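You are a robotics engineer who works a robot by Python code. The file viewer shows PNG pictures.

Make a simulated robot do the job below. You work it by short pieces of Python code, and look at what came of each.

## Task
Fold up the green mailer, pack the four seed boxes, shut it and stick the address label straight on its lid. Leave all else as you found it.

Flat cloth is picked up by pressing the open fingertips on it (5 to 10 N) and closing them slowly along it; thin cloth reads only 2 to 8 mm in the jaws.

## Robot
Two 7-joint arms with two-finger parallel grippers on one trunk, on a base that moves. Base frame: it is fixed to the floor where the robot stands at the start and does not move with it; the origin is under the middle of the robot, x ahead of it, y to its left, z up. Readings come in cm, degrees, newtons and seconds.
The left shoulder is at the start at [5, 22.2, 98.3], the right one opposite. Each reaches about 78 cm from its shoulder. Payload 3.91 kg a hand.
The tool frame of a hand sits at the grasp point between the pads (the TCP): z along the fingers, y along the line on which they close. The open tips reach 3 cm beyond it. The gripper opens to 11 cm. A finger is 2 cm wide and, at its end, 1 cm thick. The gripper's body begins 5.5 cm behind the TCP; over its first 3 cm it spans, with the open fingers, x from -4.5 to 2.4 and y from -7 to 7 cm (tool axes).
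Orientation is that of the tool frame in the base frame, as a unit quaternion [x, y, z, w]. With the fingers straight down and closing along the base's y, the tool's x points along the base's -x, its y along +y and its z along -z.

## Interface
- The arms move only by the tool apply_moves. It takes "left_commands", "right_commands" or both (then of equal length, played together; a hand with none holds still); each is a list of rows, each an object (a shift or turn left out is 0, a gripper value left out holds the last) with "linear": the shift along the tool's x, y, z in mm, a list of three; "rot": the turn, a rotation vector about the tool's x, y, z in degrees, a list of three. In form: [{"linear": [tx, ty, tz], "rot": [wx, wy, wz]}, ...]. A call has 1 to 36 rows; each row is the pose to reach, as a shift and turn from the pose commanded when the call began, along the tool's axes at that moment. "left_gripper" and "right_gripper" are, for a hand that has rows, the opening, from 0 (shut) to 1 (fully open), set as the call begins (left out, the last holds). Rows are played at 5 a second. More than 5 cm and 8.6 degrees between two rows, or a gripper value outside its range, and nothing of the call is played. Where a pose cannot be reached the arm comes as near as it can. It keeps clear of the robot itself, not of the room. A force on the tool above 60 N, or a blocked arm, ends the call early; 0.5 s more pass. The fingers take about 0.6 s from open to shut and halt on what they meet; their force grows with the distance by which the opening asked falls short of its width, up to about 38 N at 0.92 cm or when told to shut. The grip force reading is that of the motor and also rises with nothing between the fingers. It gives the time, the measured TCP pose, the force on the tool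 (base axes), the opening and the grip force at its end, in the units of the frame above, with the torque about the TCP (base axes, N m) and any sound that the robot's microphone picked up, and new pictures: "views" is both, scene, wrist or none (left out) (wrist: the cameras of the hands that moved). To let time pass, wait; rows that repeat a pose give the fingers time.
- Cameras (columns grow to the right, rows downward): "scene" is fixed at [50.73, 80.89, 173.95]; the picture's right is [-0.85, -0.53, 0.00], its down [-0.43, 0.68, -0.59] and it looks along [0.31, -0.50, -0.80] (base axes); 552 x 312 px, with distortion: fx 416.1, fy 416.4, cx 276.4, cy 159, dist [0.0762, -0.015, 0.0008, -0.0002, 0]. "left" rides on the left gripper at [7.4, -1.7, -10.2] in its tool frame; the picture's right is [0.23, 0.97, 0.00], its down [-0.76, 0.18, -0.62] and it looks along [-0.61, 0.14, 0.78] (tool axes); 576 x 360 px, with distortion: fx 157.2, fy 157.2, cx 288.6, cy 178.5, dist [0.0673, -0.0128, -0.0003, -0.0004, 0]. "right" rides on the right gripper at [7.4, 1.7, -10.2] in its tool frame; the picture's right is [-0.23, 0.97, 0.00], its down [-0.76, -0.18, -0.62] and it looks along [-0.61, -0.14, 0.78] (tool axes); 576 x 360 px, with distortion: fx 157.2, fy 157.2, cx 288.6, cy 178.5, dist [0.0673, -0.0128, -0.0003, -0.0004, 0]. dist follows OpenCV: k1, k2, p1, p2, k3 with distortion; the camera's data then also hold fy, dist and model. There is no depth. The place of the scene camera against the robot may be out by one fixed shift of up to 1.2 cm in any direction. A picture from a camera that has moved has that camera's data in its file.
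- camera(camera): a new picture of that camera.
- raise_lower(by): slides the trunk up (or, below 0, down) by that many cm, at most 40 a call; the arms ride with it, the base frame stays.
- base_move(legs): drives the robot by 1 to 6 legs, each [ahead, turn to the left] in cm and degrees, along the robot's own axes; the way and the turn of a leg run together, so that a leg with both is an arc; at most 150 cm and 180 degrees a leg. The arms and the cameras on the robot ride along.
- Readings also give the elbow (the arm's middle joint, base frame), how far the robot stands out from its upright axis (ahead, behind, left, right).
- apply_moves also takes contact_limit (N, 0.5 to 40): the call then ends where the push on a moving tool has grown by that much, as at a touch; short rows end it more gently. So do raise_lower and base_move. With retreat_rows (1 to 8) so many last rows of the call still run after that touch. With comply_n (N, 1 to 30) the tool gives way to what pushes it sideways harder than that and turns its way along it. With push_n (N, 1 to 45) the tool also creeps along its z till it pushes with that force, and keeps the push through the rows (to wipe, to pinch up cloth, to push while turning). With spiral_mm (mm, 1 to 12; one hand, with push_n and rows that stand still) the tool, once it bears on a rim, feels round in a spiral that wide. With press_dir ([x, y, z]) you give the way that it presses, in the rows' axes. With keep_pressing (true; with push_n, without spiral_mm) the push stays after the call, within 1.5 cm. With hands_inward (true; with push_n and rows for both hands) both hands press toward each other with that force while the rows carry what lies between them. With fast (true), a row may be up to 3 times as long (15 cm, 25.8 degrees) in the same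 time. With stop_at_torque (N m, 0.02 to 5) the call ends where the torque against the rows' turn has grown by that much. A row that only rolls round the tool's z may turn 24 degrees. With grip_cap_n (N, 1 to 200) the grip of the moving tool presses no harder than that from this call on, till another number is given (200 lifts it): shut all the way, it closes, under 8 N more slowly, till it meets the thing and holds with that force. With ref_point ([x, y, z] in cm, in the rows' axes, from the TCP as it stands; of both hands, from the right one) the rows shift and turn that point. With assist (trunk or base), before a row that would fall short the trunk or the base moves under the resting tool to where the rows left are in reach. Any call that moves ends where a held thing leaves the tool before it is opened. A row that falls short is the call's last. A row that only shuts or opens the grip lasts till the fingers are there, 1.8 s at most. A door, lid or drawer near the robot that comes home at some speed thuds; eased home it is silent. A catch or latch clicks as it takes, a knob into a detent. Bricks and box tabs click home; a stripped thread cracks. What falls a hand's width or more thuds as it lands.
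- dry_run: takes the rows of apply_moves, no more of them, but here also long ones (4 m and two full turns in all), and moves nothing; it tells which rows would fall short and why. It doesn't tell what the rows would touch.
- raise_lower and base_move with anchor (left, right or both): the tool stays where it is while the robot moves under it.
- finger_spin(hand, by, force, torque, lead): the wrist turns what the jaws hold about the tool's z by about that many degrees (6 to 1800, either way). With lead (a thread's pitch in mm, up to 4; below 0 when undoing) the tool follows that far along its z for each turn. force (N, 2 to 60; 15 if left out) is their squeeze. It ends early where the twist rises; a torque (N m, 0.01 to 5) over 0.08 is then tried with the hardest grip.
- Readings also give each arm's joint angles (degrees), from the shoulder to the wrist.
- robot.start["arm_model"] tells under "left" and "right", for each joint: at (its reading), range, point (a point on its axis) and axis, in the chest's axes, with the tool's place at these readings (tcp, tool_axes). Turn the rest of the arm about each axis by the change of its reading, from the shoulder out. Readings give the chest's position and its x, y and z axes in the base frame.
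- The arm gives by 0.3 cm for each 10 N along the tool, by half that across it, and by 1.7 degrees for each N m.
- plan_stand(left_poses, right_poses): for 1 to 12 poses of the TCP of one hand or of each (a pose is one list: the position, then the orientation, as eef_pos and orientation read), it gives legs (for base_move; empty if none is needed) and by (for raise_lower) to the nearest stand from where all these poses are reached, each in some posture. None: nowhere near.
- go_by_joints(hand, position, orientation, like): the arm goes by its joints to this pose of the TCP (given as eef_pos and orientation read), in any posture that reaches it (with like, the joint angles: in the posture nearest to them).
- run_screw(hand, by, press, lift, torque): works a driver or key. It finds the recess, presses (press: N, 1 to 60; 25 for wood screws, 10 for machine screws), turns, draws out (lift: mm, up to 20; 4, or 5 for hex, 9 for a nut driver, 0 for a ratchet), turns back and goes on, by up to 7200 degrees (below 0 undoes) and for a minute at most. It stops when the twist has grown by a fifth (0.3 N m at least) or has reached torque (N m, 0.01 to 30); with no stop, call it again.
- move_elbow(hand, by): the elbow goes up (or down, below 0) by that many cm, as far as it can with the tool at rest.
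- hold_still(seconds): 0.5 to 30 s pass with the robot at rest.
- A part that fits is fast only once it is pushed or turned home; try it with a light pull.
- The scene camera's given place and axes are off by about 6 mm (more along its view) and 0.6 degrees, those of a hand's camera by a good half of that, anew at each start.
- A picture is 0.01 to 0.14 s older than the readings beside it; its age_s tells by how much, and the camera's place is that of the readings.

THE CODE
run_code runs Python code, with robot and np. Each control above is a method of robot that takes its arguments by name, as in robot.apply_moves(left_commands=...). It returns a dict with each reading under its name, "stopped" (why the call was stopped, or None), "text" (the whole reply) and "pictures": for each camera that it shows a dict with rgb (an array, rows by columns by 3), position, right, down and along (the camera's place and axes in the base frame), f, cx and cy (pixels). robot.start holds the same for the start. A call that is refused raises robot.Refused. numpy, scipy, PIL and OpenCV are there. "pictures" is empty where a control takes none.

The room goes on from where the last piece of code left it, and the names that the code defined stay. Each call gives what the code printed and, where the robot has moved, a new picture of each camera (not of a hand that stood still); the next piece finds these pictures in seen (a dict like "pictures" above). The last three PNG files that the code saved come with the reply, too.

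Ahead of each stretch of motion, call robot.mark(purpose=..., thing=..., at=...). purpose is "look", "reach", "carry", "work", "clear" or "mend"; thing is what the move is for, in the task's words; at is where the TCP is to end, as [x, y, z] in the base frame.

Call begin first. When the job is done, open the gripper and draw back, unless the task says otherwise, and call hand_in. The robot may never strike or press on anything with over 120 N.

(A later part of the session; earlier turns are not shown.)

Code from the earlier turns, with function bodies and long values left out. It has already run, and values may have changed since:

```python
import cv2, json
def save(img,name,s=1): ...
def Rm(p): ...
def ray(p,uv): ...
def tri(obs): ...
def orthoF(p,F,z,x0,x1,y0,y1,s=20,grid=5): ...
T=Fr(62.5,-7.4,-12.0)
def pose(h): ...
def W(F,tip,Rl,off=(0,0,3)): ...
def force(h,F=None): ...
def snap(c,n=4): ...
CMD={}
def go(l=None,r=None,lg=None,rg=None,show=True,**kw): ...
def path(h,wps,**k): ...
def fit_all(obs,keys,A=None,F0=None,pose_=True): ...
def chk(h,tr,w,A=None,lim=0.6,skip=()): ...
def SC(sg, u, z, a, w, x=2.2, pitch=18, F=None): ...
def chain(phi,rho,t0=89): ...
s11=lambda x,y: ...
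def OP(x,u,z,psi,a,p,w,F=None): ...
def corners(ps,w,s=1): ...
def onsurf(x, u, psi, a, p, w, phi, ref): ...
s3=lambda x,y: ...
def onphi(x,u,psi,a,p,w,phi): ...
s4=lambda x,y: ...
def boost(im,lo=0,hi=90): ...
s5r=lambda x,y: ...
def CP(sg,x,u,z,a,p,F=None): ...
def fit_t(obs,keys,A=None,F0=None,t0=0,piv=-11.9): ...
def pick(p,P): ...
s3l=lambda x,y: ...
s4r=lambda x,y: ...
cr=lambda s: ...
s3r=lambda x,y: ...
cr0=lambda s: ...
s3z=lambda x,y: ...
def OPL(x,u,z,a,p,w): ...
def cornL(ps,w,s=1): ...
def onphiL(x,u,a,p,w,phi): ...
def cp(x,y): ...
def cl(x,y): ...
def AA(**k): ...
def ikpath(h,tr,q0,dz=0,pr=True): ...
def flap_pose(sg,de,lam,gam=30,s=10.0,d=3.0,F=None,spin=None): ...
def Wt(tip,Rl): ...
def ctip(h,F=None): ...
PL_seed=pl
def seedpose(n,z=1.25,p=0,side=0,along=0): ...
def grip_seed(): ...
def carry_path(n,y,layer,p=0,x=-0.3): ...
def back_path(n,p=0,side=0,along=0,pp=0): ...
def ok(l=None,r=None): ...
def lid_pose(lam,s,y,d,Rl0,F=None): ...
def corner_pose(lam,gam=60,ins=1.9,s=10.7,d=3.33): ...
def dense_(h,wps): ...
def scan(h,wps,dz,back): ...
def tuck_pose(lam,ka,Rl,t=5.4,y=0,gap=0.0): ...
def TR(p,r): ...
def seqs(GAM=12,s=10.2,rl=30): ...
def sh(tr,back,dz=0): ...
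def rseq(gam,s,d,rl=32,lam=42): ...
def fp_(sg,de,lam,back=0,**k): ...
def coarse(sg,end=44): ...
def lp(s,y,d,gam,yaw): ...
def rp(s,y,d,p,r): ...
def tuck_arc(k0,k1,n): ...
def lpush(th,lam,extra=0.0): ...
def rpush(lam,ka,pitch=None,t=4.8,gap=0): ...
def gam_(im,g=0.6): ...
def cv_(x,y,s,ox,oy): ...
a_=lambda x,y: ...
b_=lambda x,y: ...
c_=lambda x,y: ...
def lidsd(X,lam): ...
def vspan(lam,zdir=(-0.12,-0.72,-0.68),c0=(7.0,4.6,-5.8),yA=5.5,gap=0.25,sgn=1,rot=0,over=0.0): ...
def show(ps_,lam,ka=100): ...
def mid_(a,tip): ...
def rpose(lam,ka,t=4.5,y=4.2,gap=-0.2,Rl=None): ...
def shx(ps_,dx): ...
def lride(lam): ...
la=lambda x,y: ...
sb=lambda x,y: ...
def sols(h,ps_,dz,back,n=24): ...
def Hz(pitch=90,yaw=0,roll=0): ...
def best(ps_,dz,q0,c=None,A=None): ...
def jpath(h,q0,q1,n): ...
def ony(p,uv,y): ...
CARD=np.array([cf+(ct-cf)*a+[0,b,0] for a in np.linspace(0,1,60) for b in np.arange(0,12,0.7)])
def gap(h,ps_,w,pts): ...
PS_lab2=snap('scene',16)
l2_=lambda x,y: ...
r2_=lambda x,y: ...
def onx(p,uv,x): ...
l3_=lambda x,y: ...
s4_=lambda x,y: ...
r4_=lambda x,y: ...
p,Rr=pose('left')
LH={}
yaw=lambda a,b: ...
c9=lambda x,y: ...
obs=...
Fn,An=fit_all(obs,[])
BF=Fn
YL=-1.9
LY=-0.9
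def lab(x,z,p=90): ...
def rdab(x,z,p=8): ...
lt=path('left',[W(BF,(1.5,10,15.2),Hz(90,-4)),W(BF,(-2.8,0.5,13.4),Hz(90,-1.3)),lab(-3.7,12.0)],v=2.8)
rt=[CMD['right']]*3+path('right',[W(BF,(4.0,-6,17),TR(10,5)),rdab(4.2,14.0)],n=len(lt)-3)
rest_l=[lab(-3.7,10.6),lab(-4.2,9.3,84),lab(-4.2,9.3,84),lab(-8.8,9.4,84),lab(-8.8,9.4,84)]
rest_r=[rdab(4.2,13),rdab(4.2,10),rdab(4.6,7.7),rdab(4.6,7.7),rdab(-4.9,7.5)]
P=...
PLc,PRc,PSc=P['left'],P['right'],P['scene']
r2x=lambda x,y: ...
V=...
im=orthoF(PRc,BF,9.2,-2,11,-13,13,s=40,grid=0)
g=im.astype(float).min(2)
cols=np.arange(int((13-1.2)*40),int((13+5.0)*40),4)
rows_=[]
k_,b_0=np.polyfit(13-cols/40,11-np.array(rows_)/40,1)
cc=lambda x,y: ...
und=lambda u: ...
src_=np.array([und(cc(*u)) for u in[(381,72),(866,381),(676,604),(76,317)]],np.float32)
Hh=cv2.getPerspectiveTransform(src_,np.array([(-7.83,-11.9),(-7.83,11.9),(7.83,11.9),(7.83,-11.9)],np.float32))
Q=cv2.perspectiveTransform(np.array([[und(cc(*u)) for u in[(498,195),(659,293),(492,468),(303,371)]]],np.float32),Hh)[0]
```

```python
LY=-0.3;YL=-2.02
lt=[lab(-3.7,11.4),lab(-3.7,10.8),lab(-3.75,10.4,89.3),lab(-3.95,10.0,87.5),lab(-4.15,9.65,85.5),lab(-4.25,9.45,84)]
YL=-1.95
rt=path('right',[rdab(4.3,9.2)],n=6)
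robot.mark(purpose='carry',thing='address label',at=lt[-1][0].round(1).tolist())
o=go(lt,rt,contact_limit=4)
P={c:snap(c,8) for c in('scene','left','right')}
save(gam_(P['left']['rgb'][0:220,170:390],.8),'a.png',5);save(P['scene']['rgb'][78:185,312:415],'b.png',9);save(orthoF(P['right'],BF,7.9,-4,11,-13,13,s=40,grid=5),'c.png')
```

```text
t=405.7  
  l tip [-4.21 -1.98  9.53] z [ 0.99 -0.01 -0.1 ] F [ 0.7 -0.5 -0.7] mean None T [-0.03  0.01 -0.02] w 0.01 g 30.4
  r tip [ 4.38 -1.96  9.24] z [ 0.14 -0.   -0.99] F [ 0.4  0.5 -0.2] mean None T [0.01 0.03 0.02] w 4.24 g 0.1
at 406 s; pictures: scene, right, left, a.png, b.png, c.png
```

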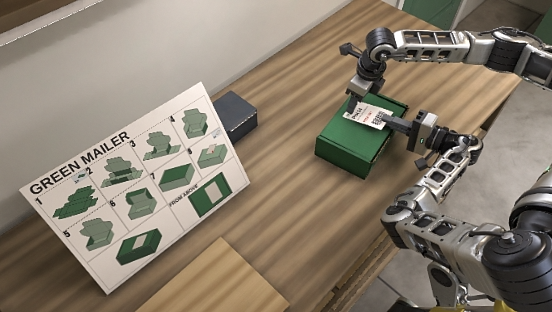

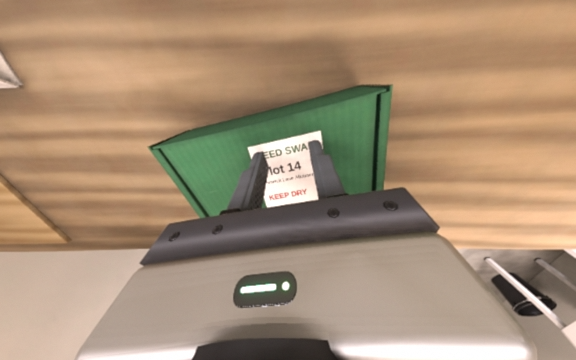

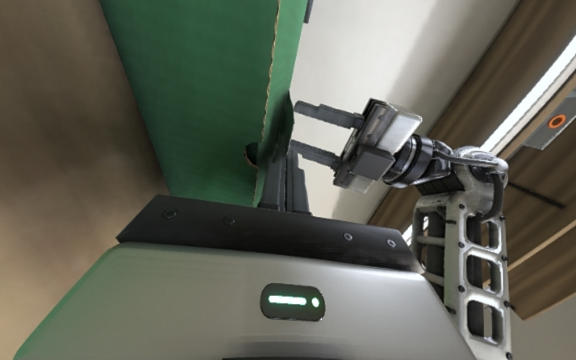

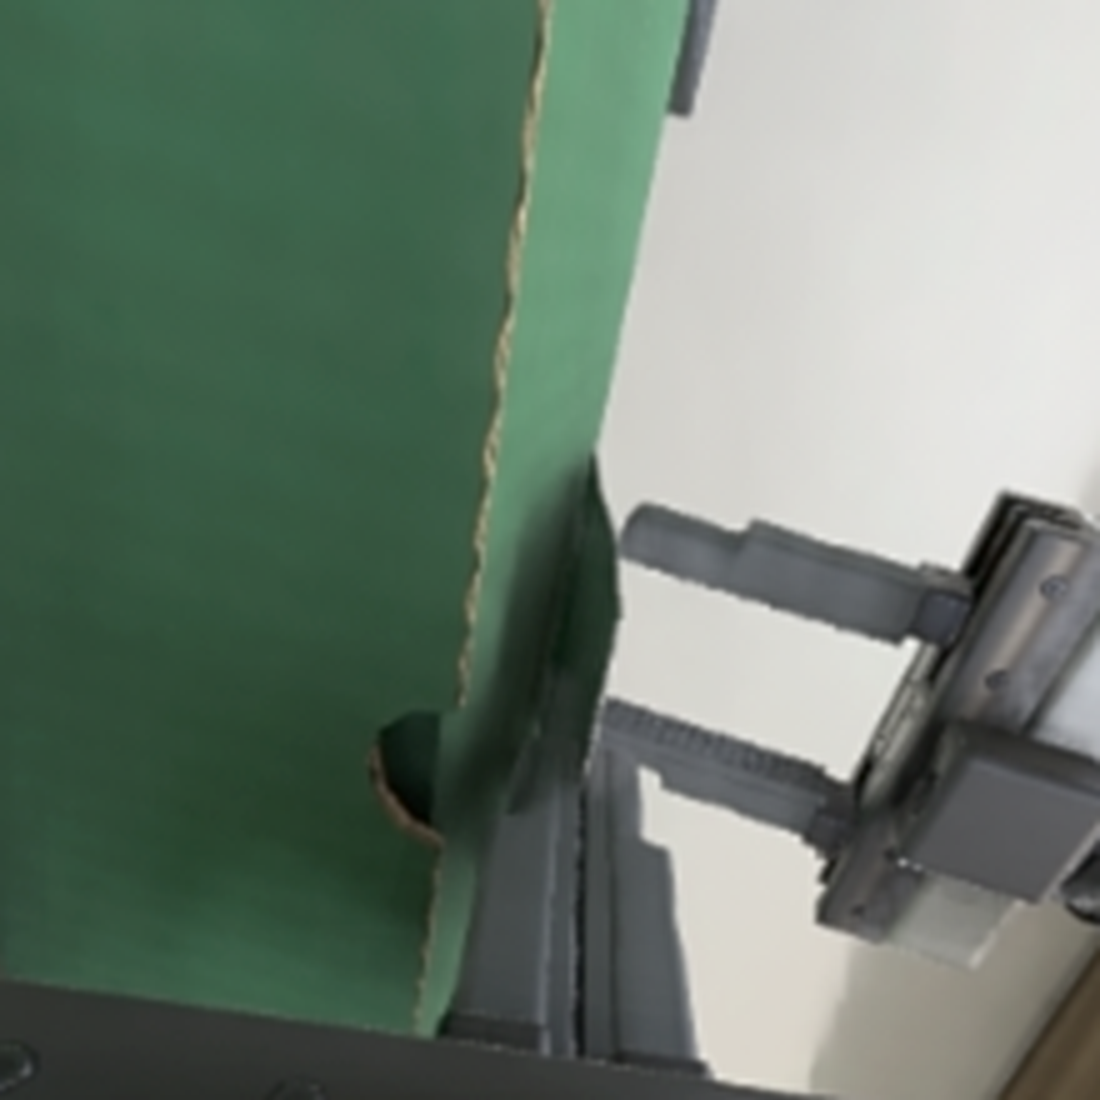

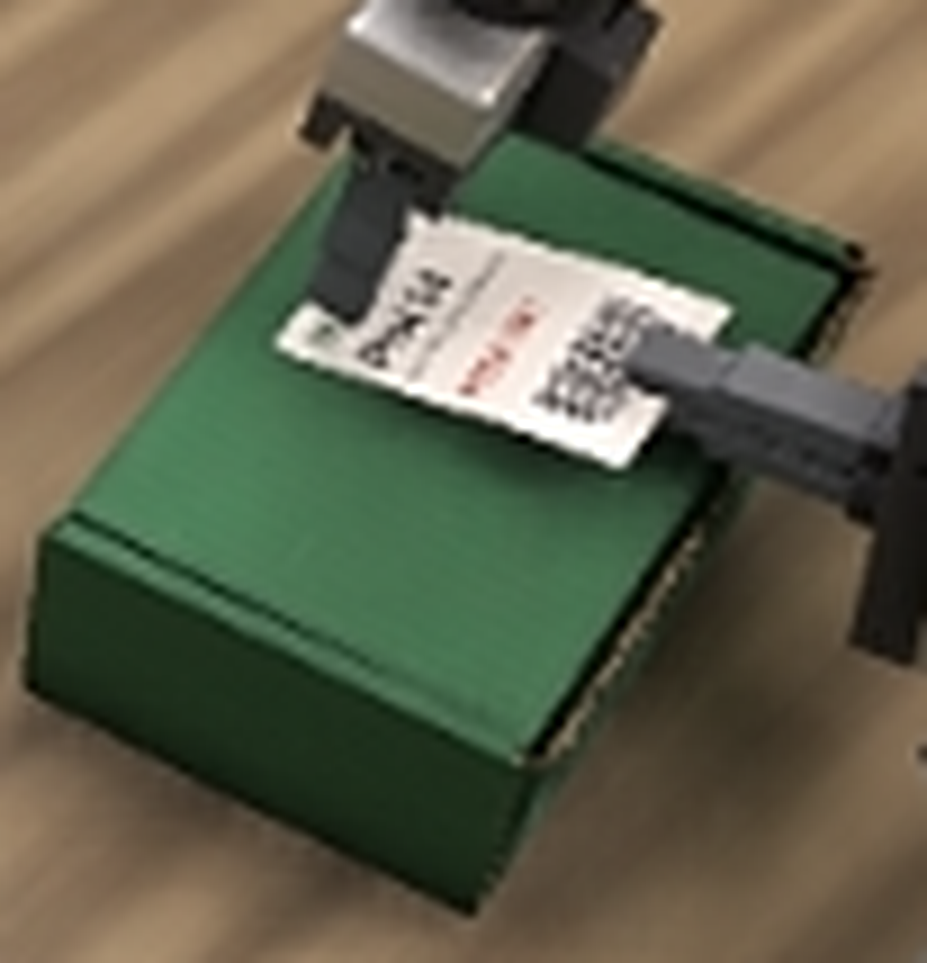

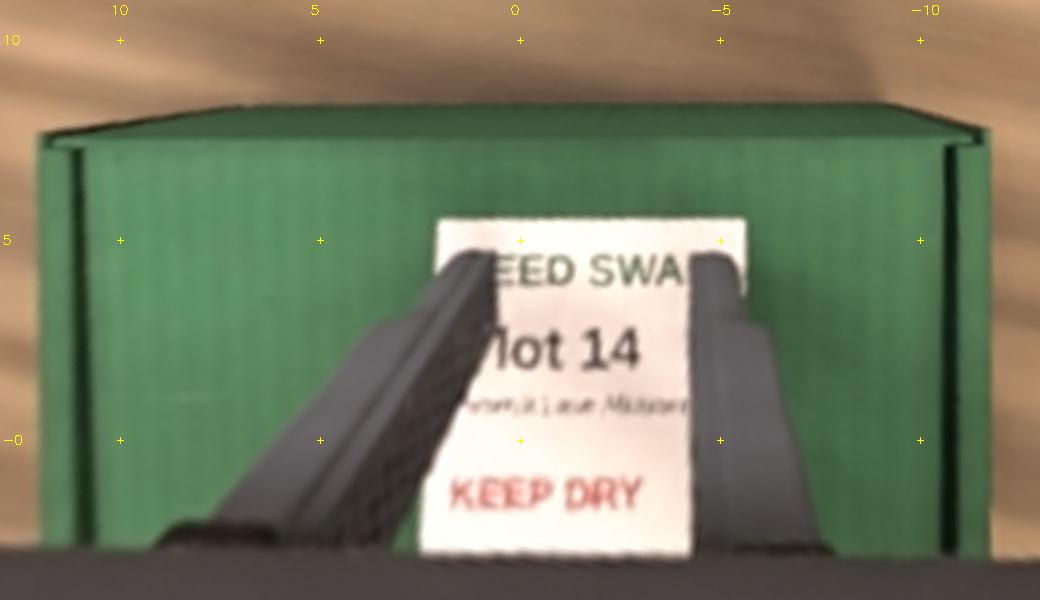

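```python
robot.mark(purpose='work',thing='address label',at=rdab(4.3,8.0)[0].round(1).tolist())
o=go(None,[rdab(4.3,8.5),rdab(4.3,8.1)]+[rdab(4.3,8.1)]*3,push_n=10,press_dir=(CMD['right'][1].T@[0,0,-1.]).tolist(),keep_pressing=True)
if force('right')[2]>5:
    YL=-2.02
    robot.mark(purpose='clear',thing='address label',at=lab(-9,9.6,84)[0].round(1).tolist())
    o=go([lab(-4.28,9.75,84)],lg=0.8)
    o=go(path('left',[lab(-6.3,9.7,84),lab(-9.0,9.6,84)],n=5),contact_limit=4)
    YL=-1.95
P={c:snap(c,8) for c in('scene','left','right')}
save(gam_(P['left']['rgb'][0:220,170:390],.8),'a.png',5);save(P['scene']['rgb'][78:185,312:415],'b.png',9);save(orthoF(P['right'],BF,7.9,-4,11,-13,13,s=40,grid=5),'c.png')
```

```text
t=406.9  {'right_still pressing with': 10}
  l tip [-4.19 -1.98  9.52] z [ 0.99 -0.01 -0.1 ] F [ 3.2 -1.  -1.4] mean [ 2.55 -0.94 -1.13] T [-0.03  0.05 -0.01] w 0.01 g 31.5
  r tip [ 4.4  -1.87  8.01] z [ 0.14  0.   -0.99] F [-2.3 -0.7 12.3] mean [-2.23 -1.96 13.25] T [-0.01  0.11 -0.03] w 4.21 g 0.2
t=407.7  {'right_still pressing with': 10}
  l tip [-4.35 -2.02  9.74] z [ 0.99 -0.01 -0.1 ] F [ 0.4 -0.3 -0.7] mean None T [-0.04  0.01  0.01] w 0.8 g 0.0
  r tip [ 4.41 -1.85  8.01] z [ 0.14  0.   -0.99] F [-2.1 -2.2 10.3] mean None T [-0.02  0.13  0.05] w 4.21 g 0.1
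t=410.0  {'right_still pressing with': 10}
  l tip [-9.05 -1.89  9.62] z [ 0.99 -0.01 -0.1 ] F [-0.8  0.4  0.6] mean None T [ 0.02  0.   -0.04] w 0.8 g 0.0
  r tip [ 4.41 -1.85  8.01] z [ 0.14  0.   -0.99] F [-1.5 -2.3 10.1] mean None T [-0.02  0.1  -0.04] w 4.21 g 0.1
at 410 s; pictures: scene, right, left, a.png, b.png, c.png
```

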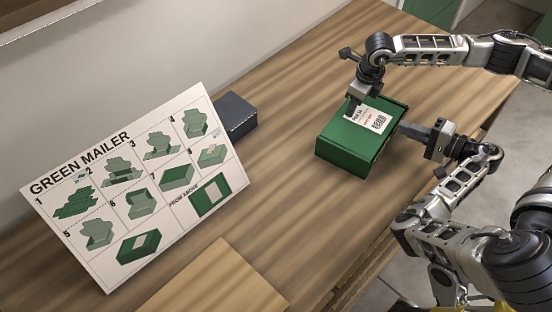

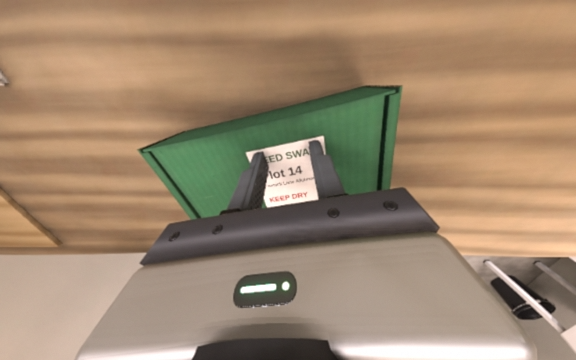

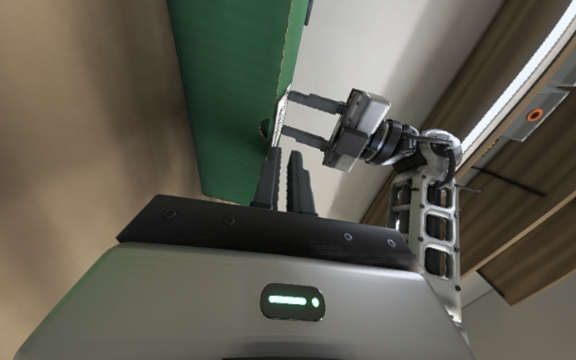

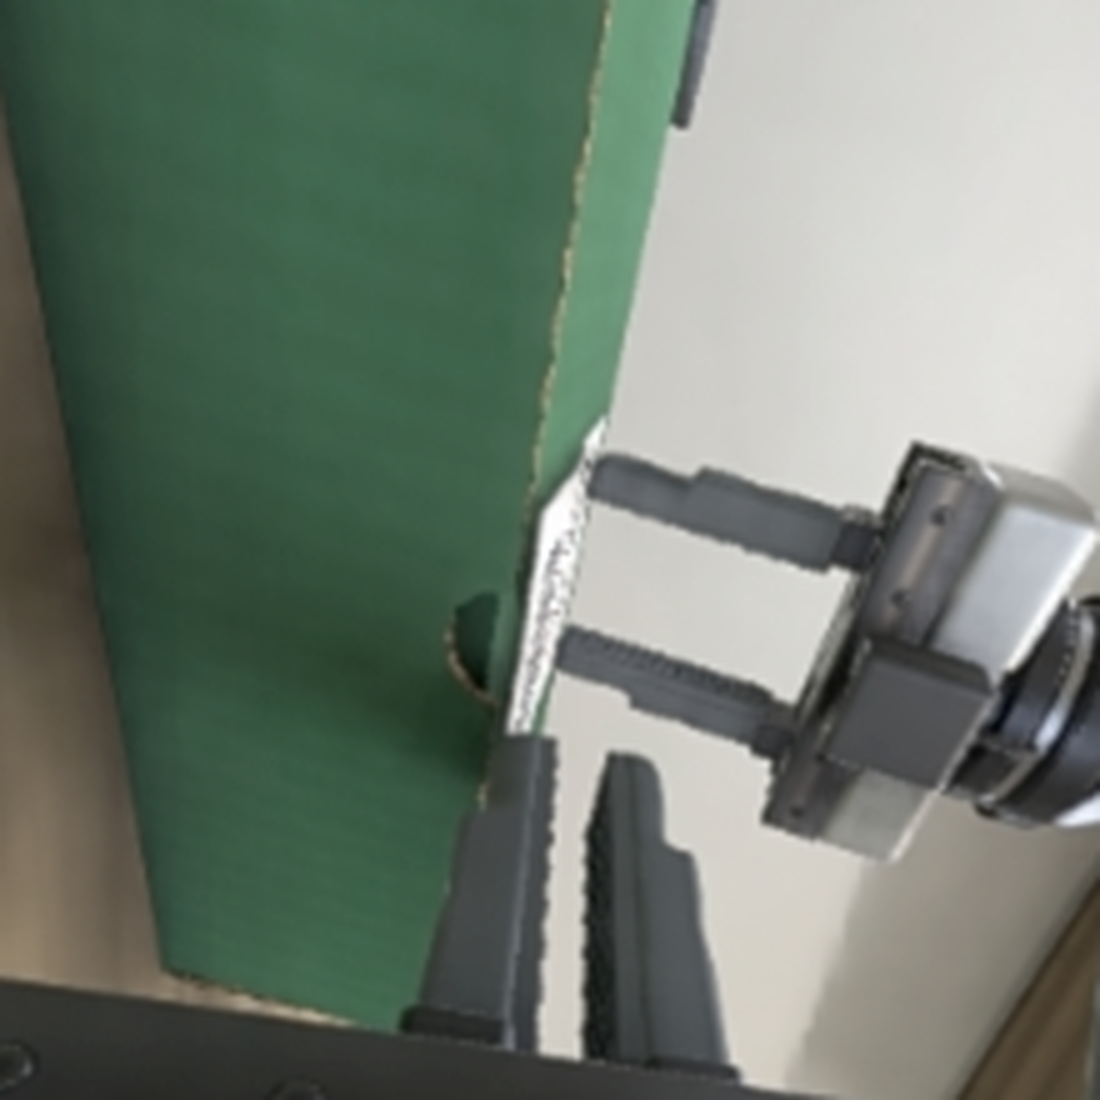

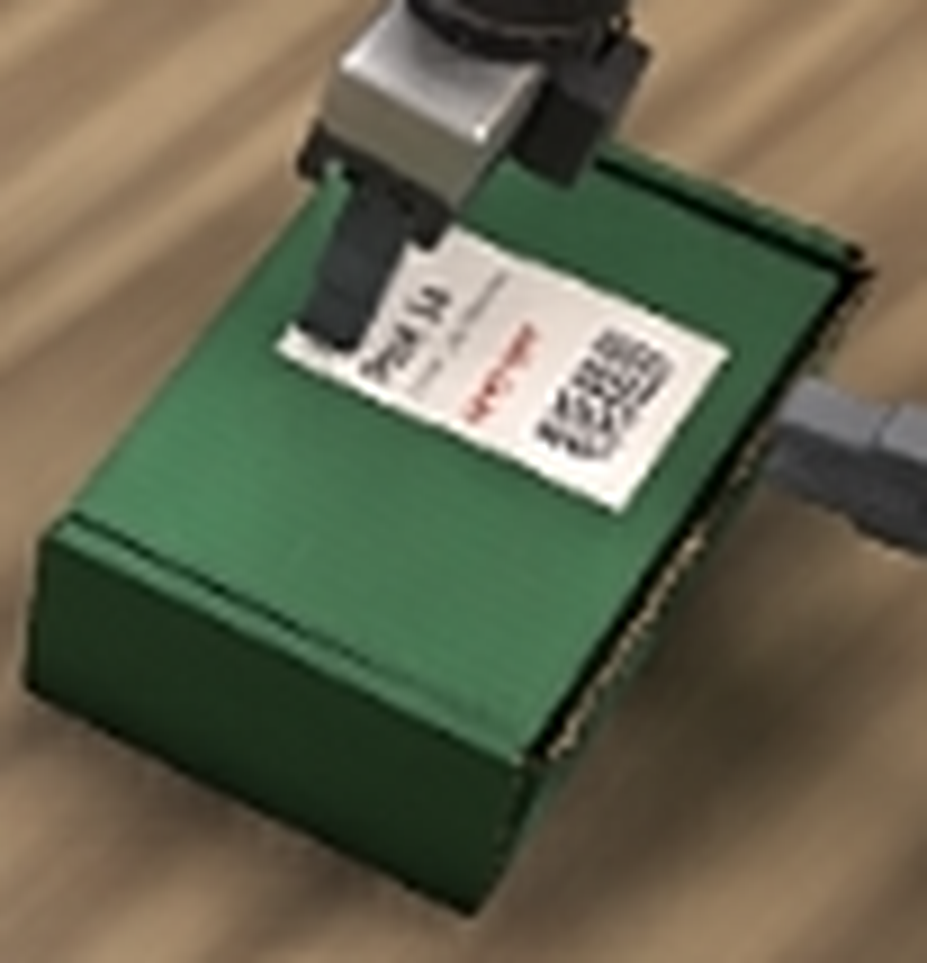

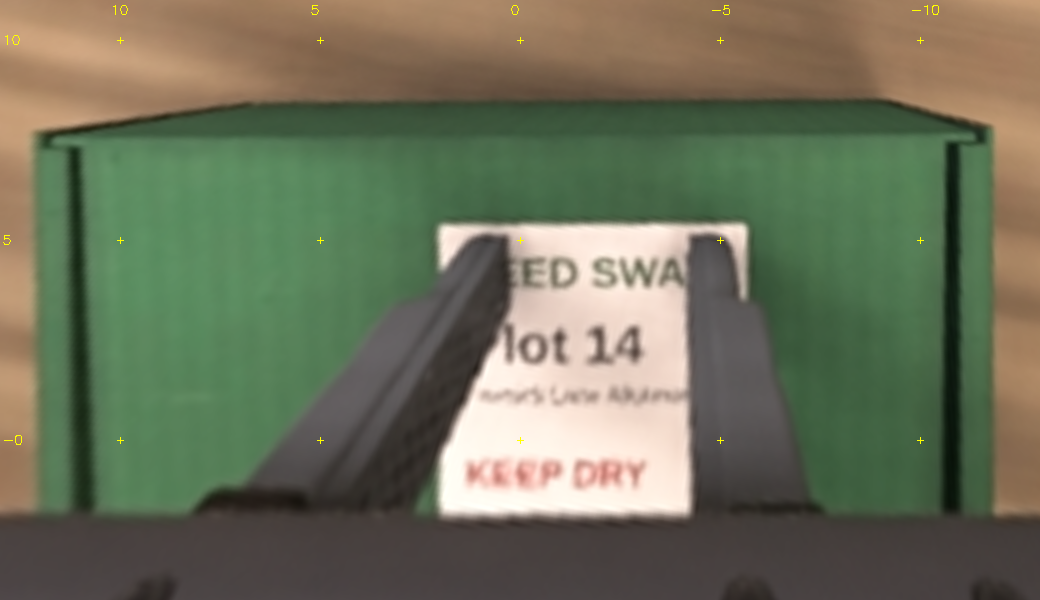

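```python
YL=-1.88
def hop(x0,x1,z1,p0,p1): return [rdab(x0,8.5,p0),rdab(x0*0.7+x1*0.3,9.3,p0*.7+p1*.3),rdab(x0*0.2+x1*0.8,9.2,p1),rdab(x1,8.4,p1),rdab(x1,7.75,p1)]+[rdab(x1,z1,p1)]*4
ra=hop(4.35,0.1,7.35,8,1.5)
lw_=[W(BF,(-9.3,1.5,12),Hz(82,-2)),W(BF,(-8,10,16),Hz(76,-8)),W(BF,(-5,21,19),Hz(68,-14))]
lt=path('left',lw_,n=len(ra));chk('left',lt,8,lim=0.5)
rb=hop(0.1,-4.0,7.25,1.5,1.5)
if ok(lt,ra+rb):
    robot.mark(purpose='work',thing='address label',at=ra[-1][0].round(1).tolist())
    o=go(lt,ra)
    rb=hop(0.1,-4.0,7.25,1.5,1.5)
    robot.mark(purpose='work',thing='address label',at=rb[-1][0].round(1).tolist())
    o=go(None,rb)
P={c:snap(c,8) for c in('scene','left','right')}
save(P['scene']['rgb'][78:185,312:415],'b.png',9);save(orthoF(P['right'],BF,7.9,-9,11,-13,13,s=40,grid=5),'c.png')
```

```text
dry: left hand would fall short: row 9, 10, 11, 12, 13, 14, 15, 16, 17, 18 (row 9: joint 4 at its end (1 is at the shoulder); short by 2.2 cm and 2.0 degrees; the last pose is in reach with the trunk moved by 5.0 cm; with assist the robot looks for a place from which the rows are in reach)
at 410 s; pictures: scene, b.png, c.png
```

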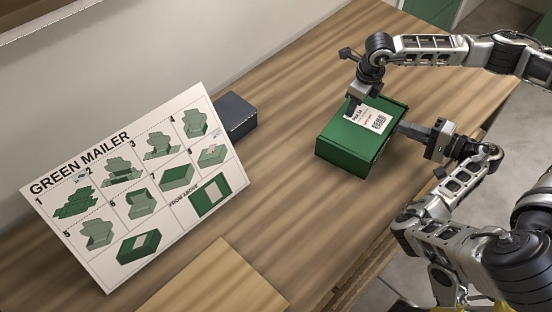

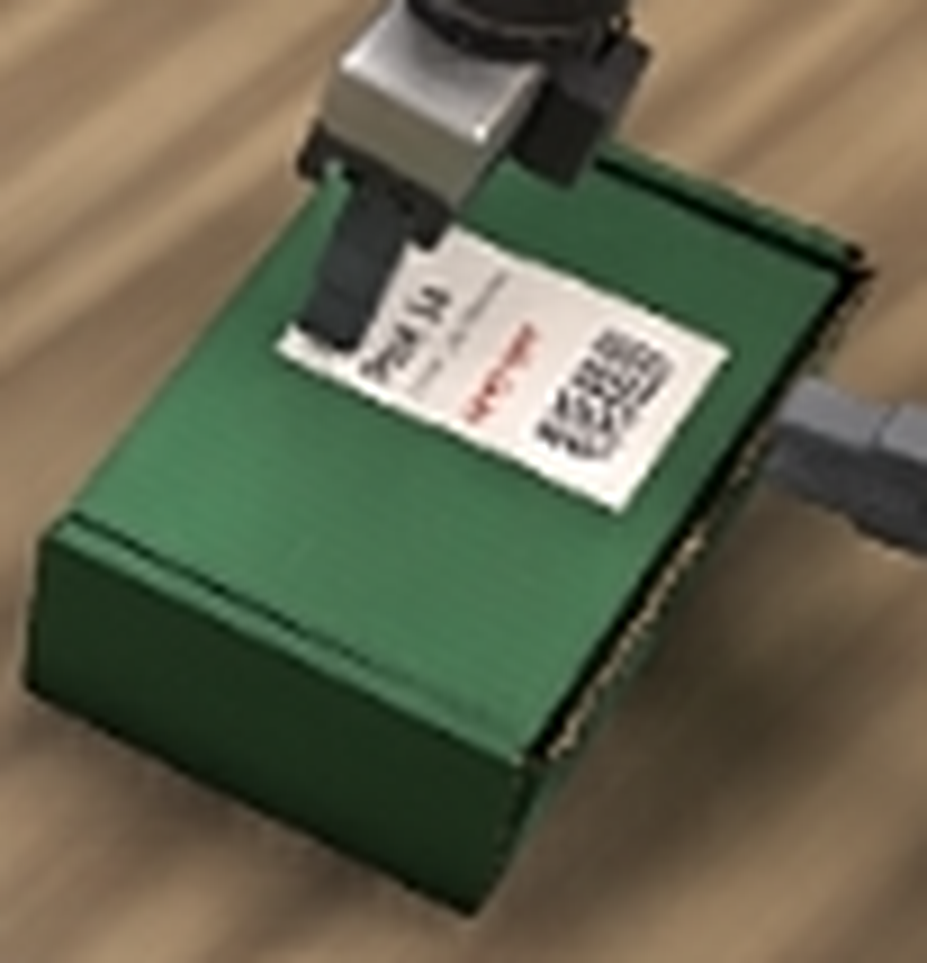

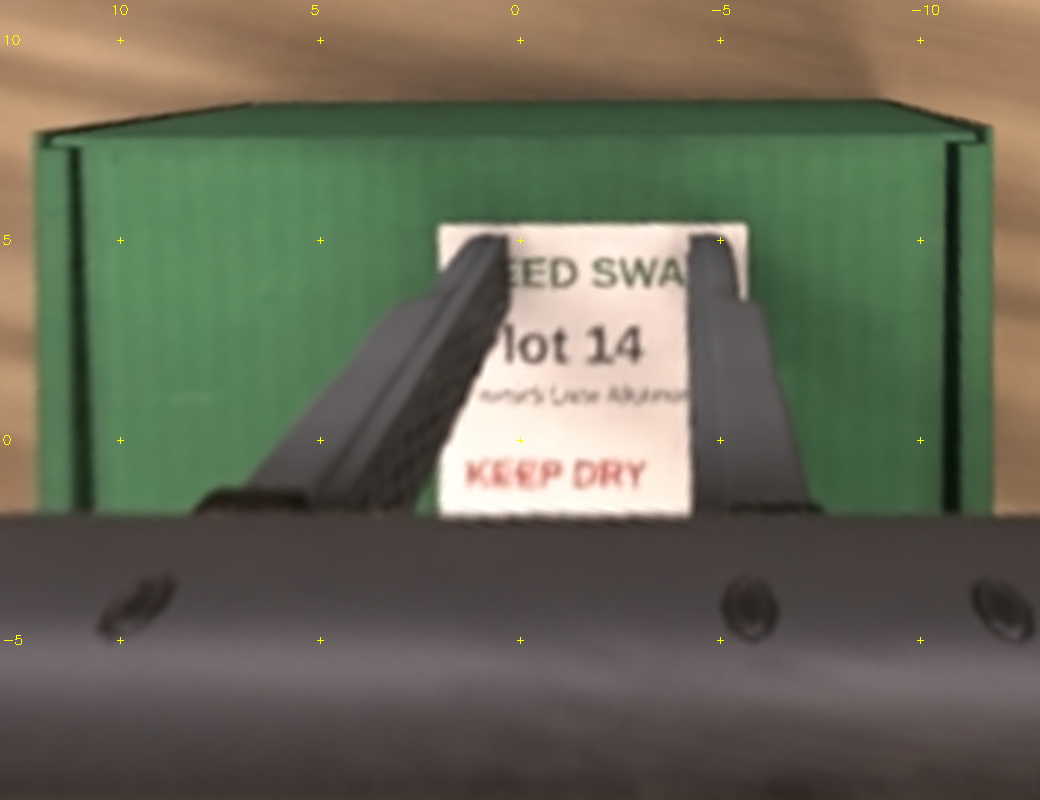

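```python
lw_=[W(BF,(-9.2,1.5,12.5),Hz(82,-2)),W(BF,(-6,10,16.5),Hz(76,-6)),W(BF,(1,21,19),Hz(68,-10))]
lt=path('left',lw_,n=len(ra));chk('left',lt,1,lim=0.5);print(gap('left',lt[-1],11,CARD))
if ok(lt,ra+rb):
    robot.mark(purpose='work',thing='address label',at=ra[-1][0].round(1).tolist())
    o=go(lt,ra)
    rb=hop(0.1,-4.0,7.25,1.5,1.5)
    robot.mark(purpose='work',thing='address label',at=rb[-1][0].round(1).tolist())
    o=go(None,rb)
P={c:snap(c,8) for c in('scene','left','right')}
save(P['scene']['rgb'][78:185,312:415],'b.png',9);save(orthoF(P['right'],BF,7.9,-9,11,-13,13,s=40,grid=5),'c.png')
```

```text
(23.5, 'tip')
t=412.3  
  l tip [ 1.05 20.95 18.88] z [ 0.91 -0.16 -0.37] F [-0.   0.5  0.5] mean None T [ 0.03  0.01 -0.01] w 0.8 g 0.2
  r tip [-0.03 -2.06  7.75] z [ 0.03 -0.   -1.  ] F [-1.2 -1.3 11.8] mean None T [-0.07 -0.05  0.01] w 4.23 g 0.0
t=414.1  
  l tip [ 1.   20.92 18.91] z [ 0.91 -0.16 -0.37] F [-0.7  0.6 -0.5] mean [-0.13 -0.02 -0.1 ] T [0.02 0.02 0.  ] w 0.8 g 0.1
  r tip [-4.27 -1.84  7.65] z [ 0.03  0.   -1.  ] F [-2.4  0.2 13.3] mean [-2.69 -0.33 12.71] T [-0.07 -0.01 -0.03] w 4.23 g 0.1
at 414 s; pictures: scene, right, left, b.png, c.png
```

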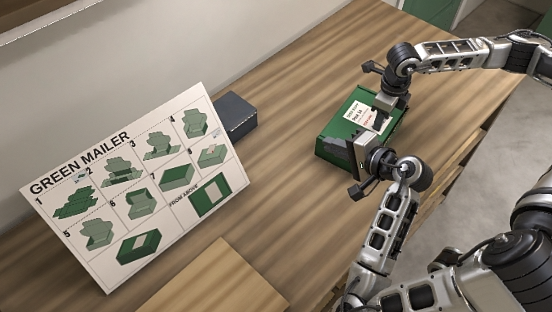

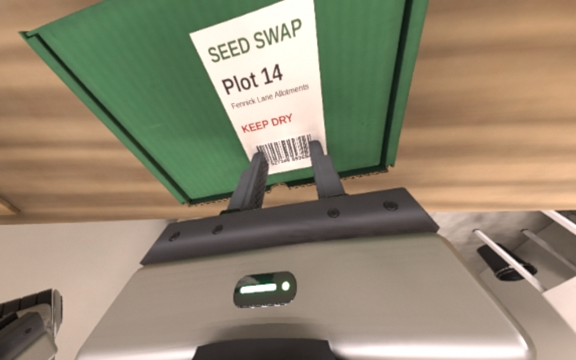

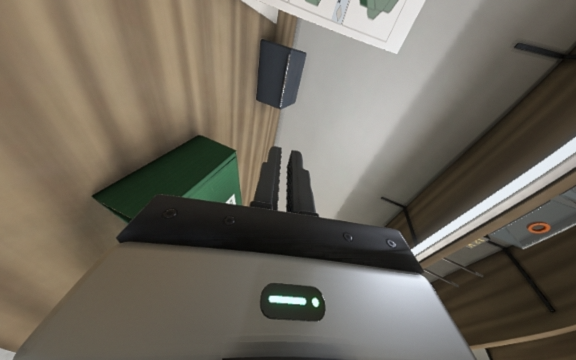

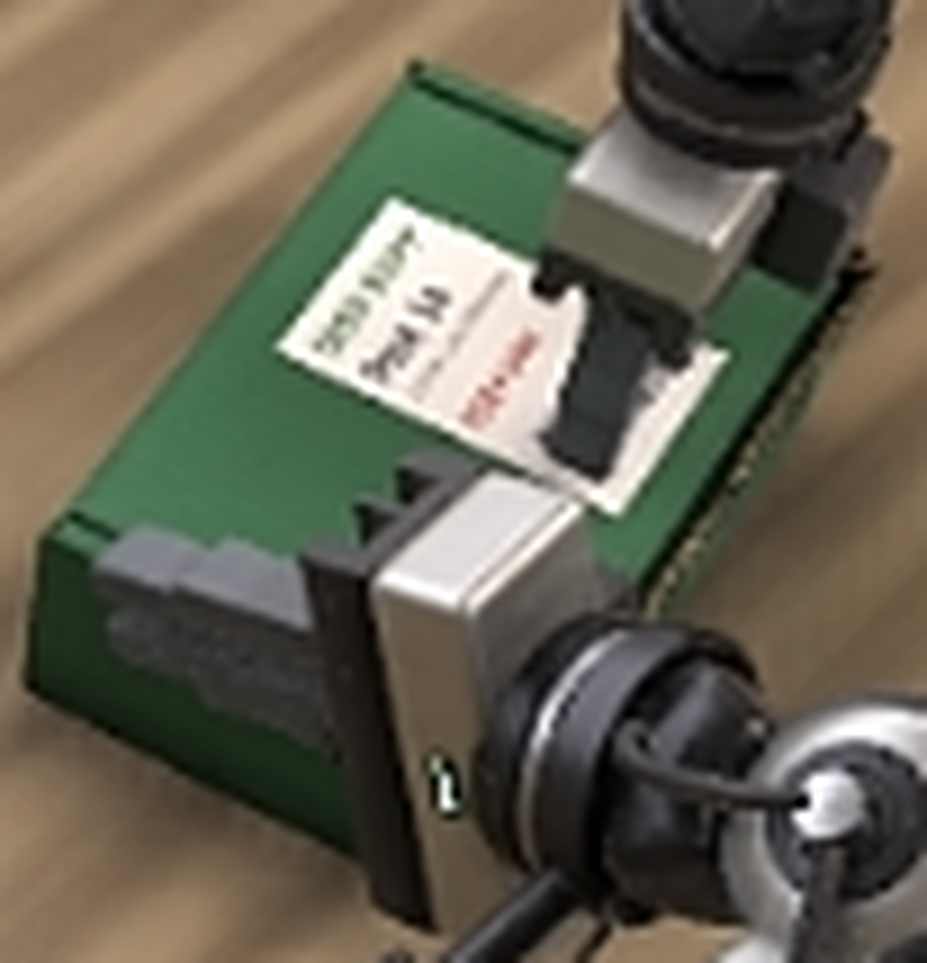

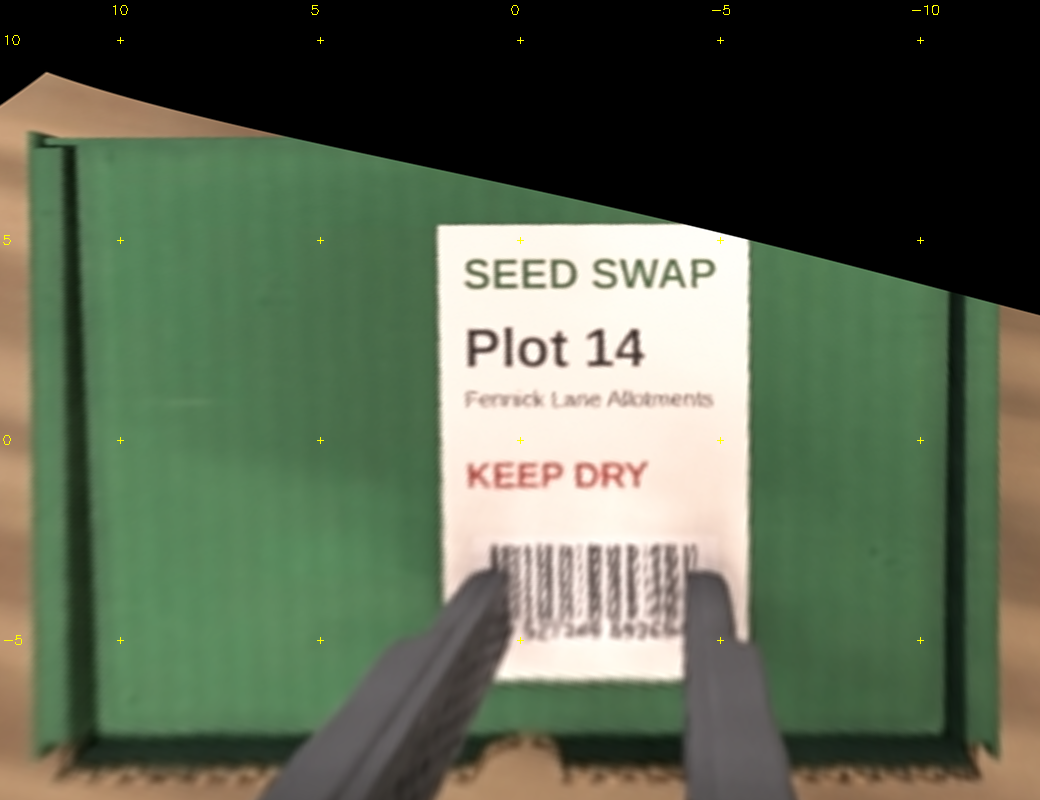

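```python
r1=path('right',[rdab(-4.2,10.5,2)],n=2)
rE=W(BF,(-3,-17,24),TR(10,12));lE=W(BF,(2.5,30,22),Hz(64,-10))
r2=path('right',[W(BF,(-4,-6,17),TR(5,4)),rE],start=r1[-1],v=3.2);l2=path('left',[lE],n=len(r2))
print(gap('left',lE,11,CARD))
if ok([CMD['left']]*2+l2,r1+r2):
    robot.mark(purpose='clear',thing='mailer',at=rE[0].round(1).tolist())
    o=go(None,r1)
    o=go(l2,r2,lg=11,rg=11,grip_cap_n=200)
P={c:snap(c,12) for c in('scene','left','right')}
save(P['scene']['rgb'],'a.png',2);save(gam_(P['scene']['rgb'][78:185,312:415],.8),'b.png',9);save(orthoF(P['scene'],BF,7.85,-10,10,-14,14,s=36,grid=5),'c.png')
```

```text
(22.8, 'tip')
t=415.0  
  l tip [ 1.12 20.98 18.89] z [ 0.91 -0.16 -0.37] F [ 0.7  0.9 -0.3] mean None T [0.   0.   0.01] w 0.8 g 0.0
  r tip [-4.28 -1.87 10.27] z [ 0.03 -0.   -1.  ] F [0.2 0.  0.2] mean None T [-0.    0.02  0.04] w 4.23 g 0.0
t=417.0  
  l tip [ 2.31 29.91 21.98] z [ 0.88 -0.16 -0.44] F [0.3 0.6 0.3] mean None T [ 0.07  0.   -0.04] w 10.98 g 0.1
  r tip [ -3.   -17.16  24.06] z [ 0.18  0.21 -0.96] F [-0.3  0.4 -0.2] mean None T [0.01 0.01 0.01] w 11.01 g 0.0
at 417 s; pictures: scene, right, left, a.png, b.png, c.png
```

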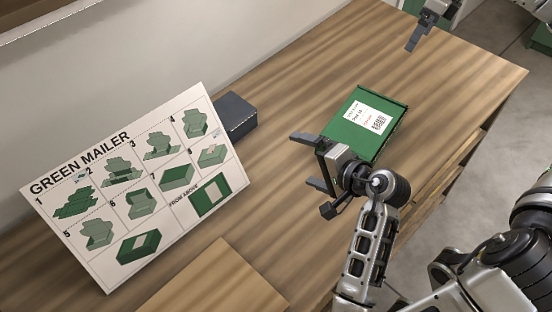

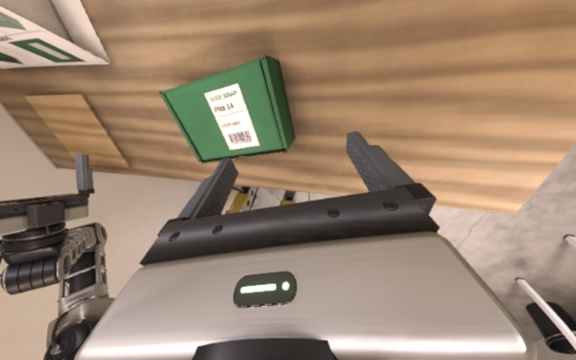

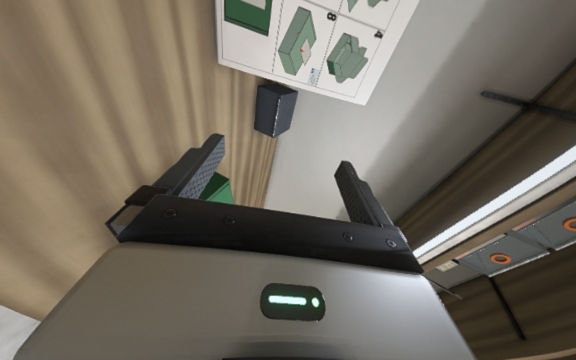

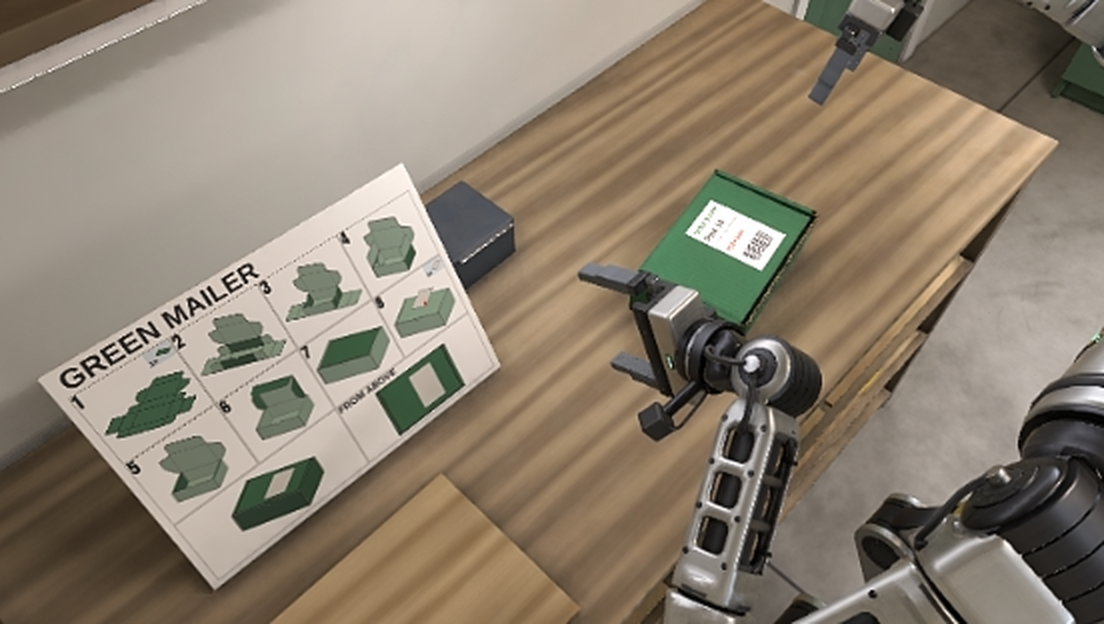

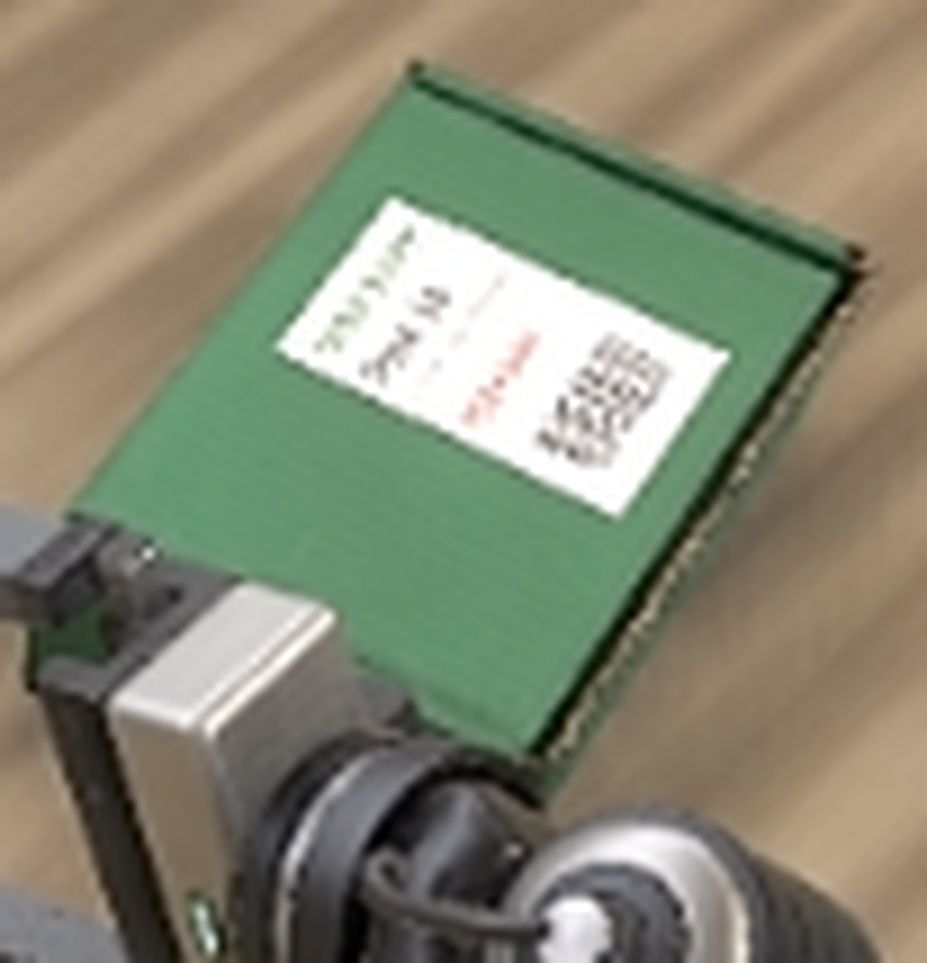

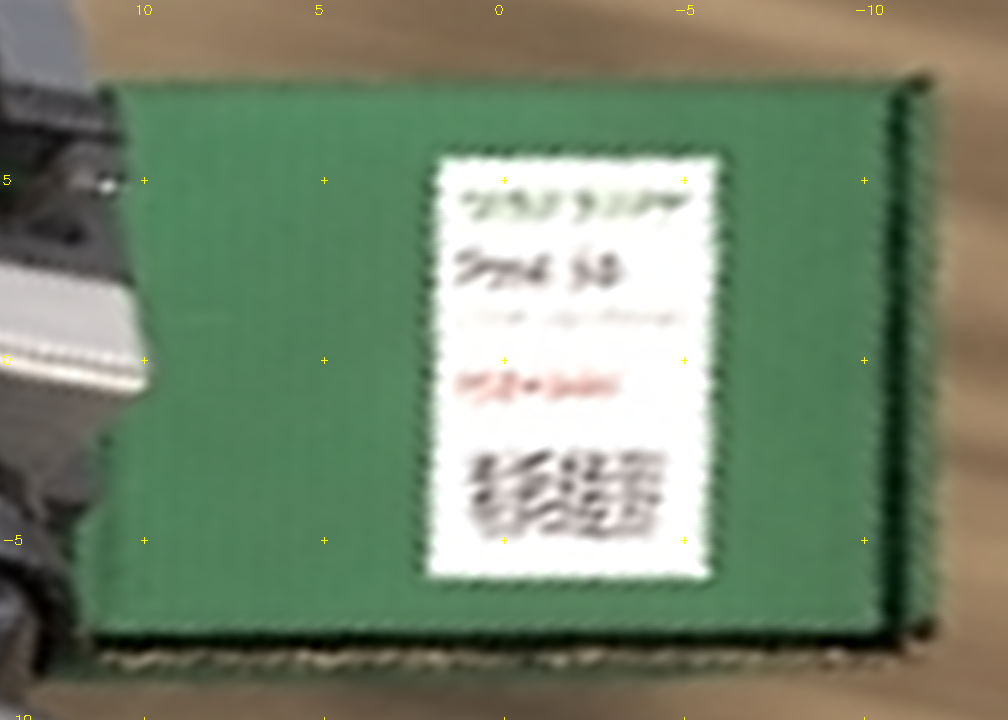

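```python
o=robot.hold_still(seconds=3);print(o.get('heard'))
Q={c:snap(c,12) for c in('scene','right')}
d=np.abs(Q['scene']['rgb'].astype(int)-P['scene']['rgb'])[80:165,325:412];print('change on the mailer',d.mean().round(2),d.max())
im=orthoF(Q['right'],BF,7.75,-10,10,-14,14,s=36,grid=0);save(im,'b.png')
m=(im.min(2)>170).astype(np.uint8);cn=max(cv2.findContours(m,cv2.RETR_EXTERNAL,cv2.CHAIN_APPROX_NONE)[0],key=cv2.contourArea)
(cx,cy),(w_,h_),an=cv2.minAreaRect(cn);print('label centre',10-cy/36,14-cx/36,'size',w_/36,h_/36,'skew',(an+45)%90-45)
save(np.vstack([robot.start['pictures']['scene']['rgb'],Q['scene']['rgb']]),'a.png',2)
```

```text
None
change on the mailer 0.87 59
label centre -0.16314866807725714 -1.8292371961805554 size 11.674947950575087 7.880039638943142 skew -1.3245162963867188
at 420 s; pictures: scene, b.png, a.png
```

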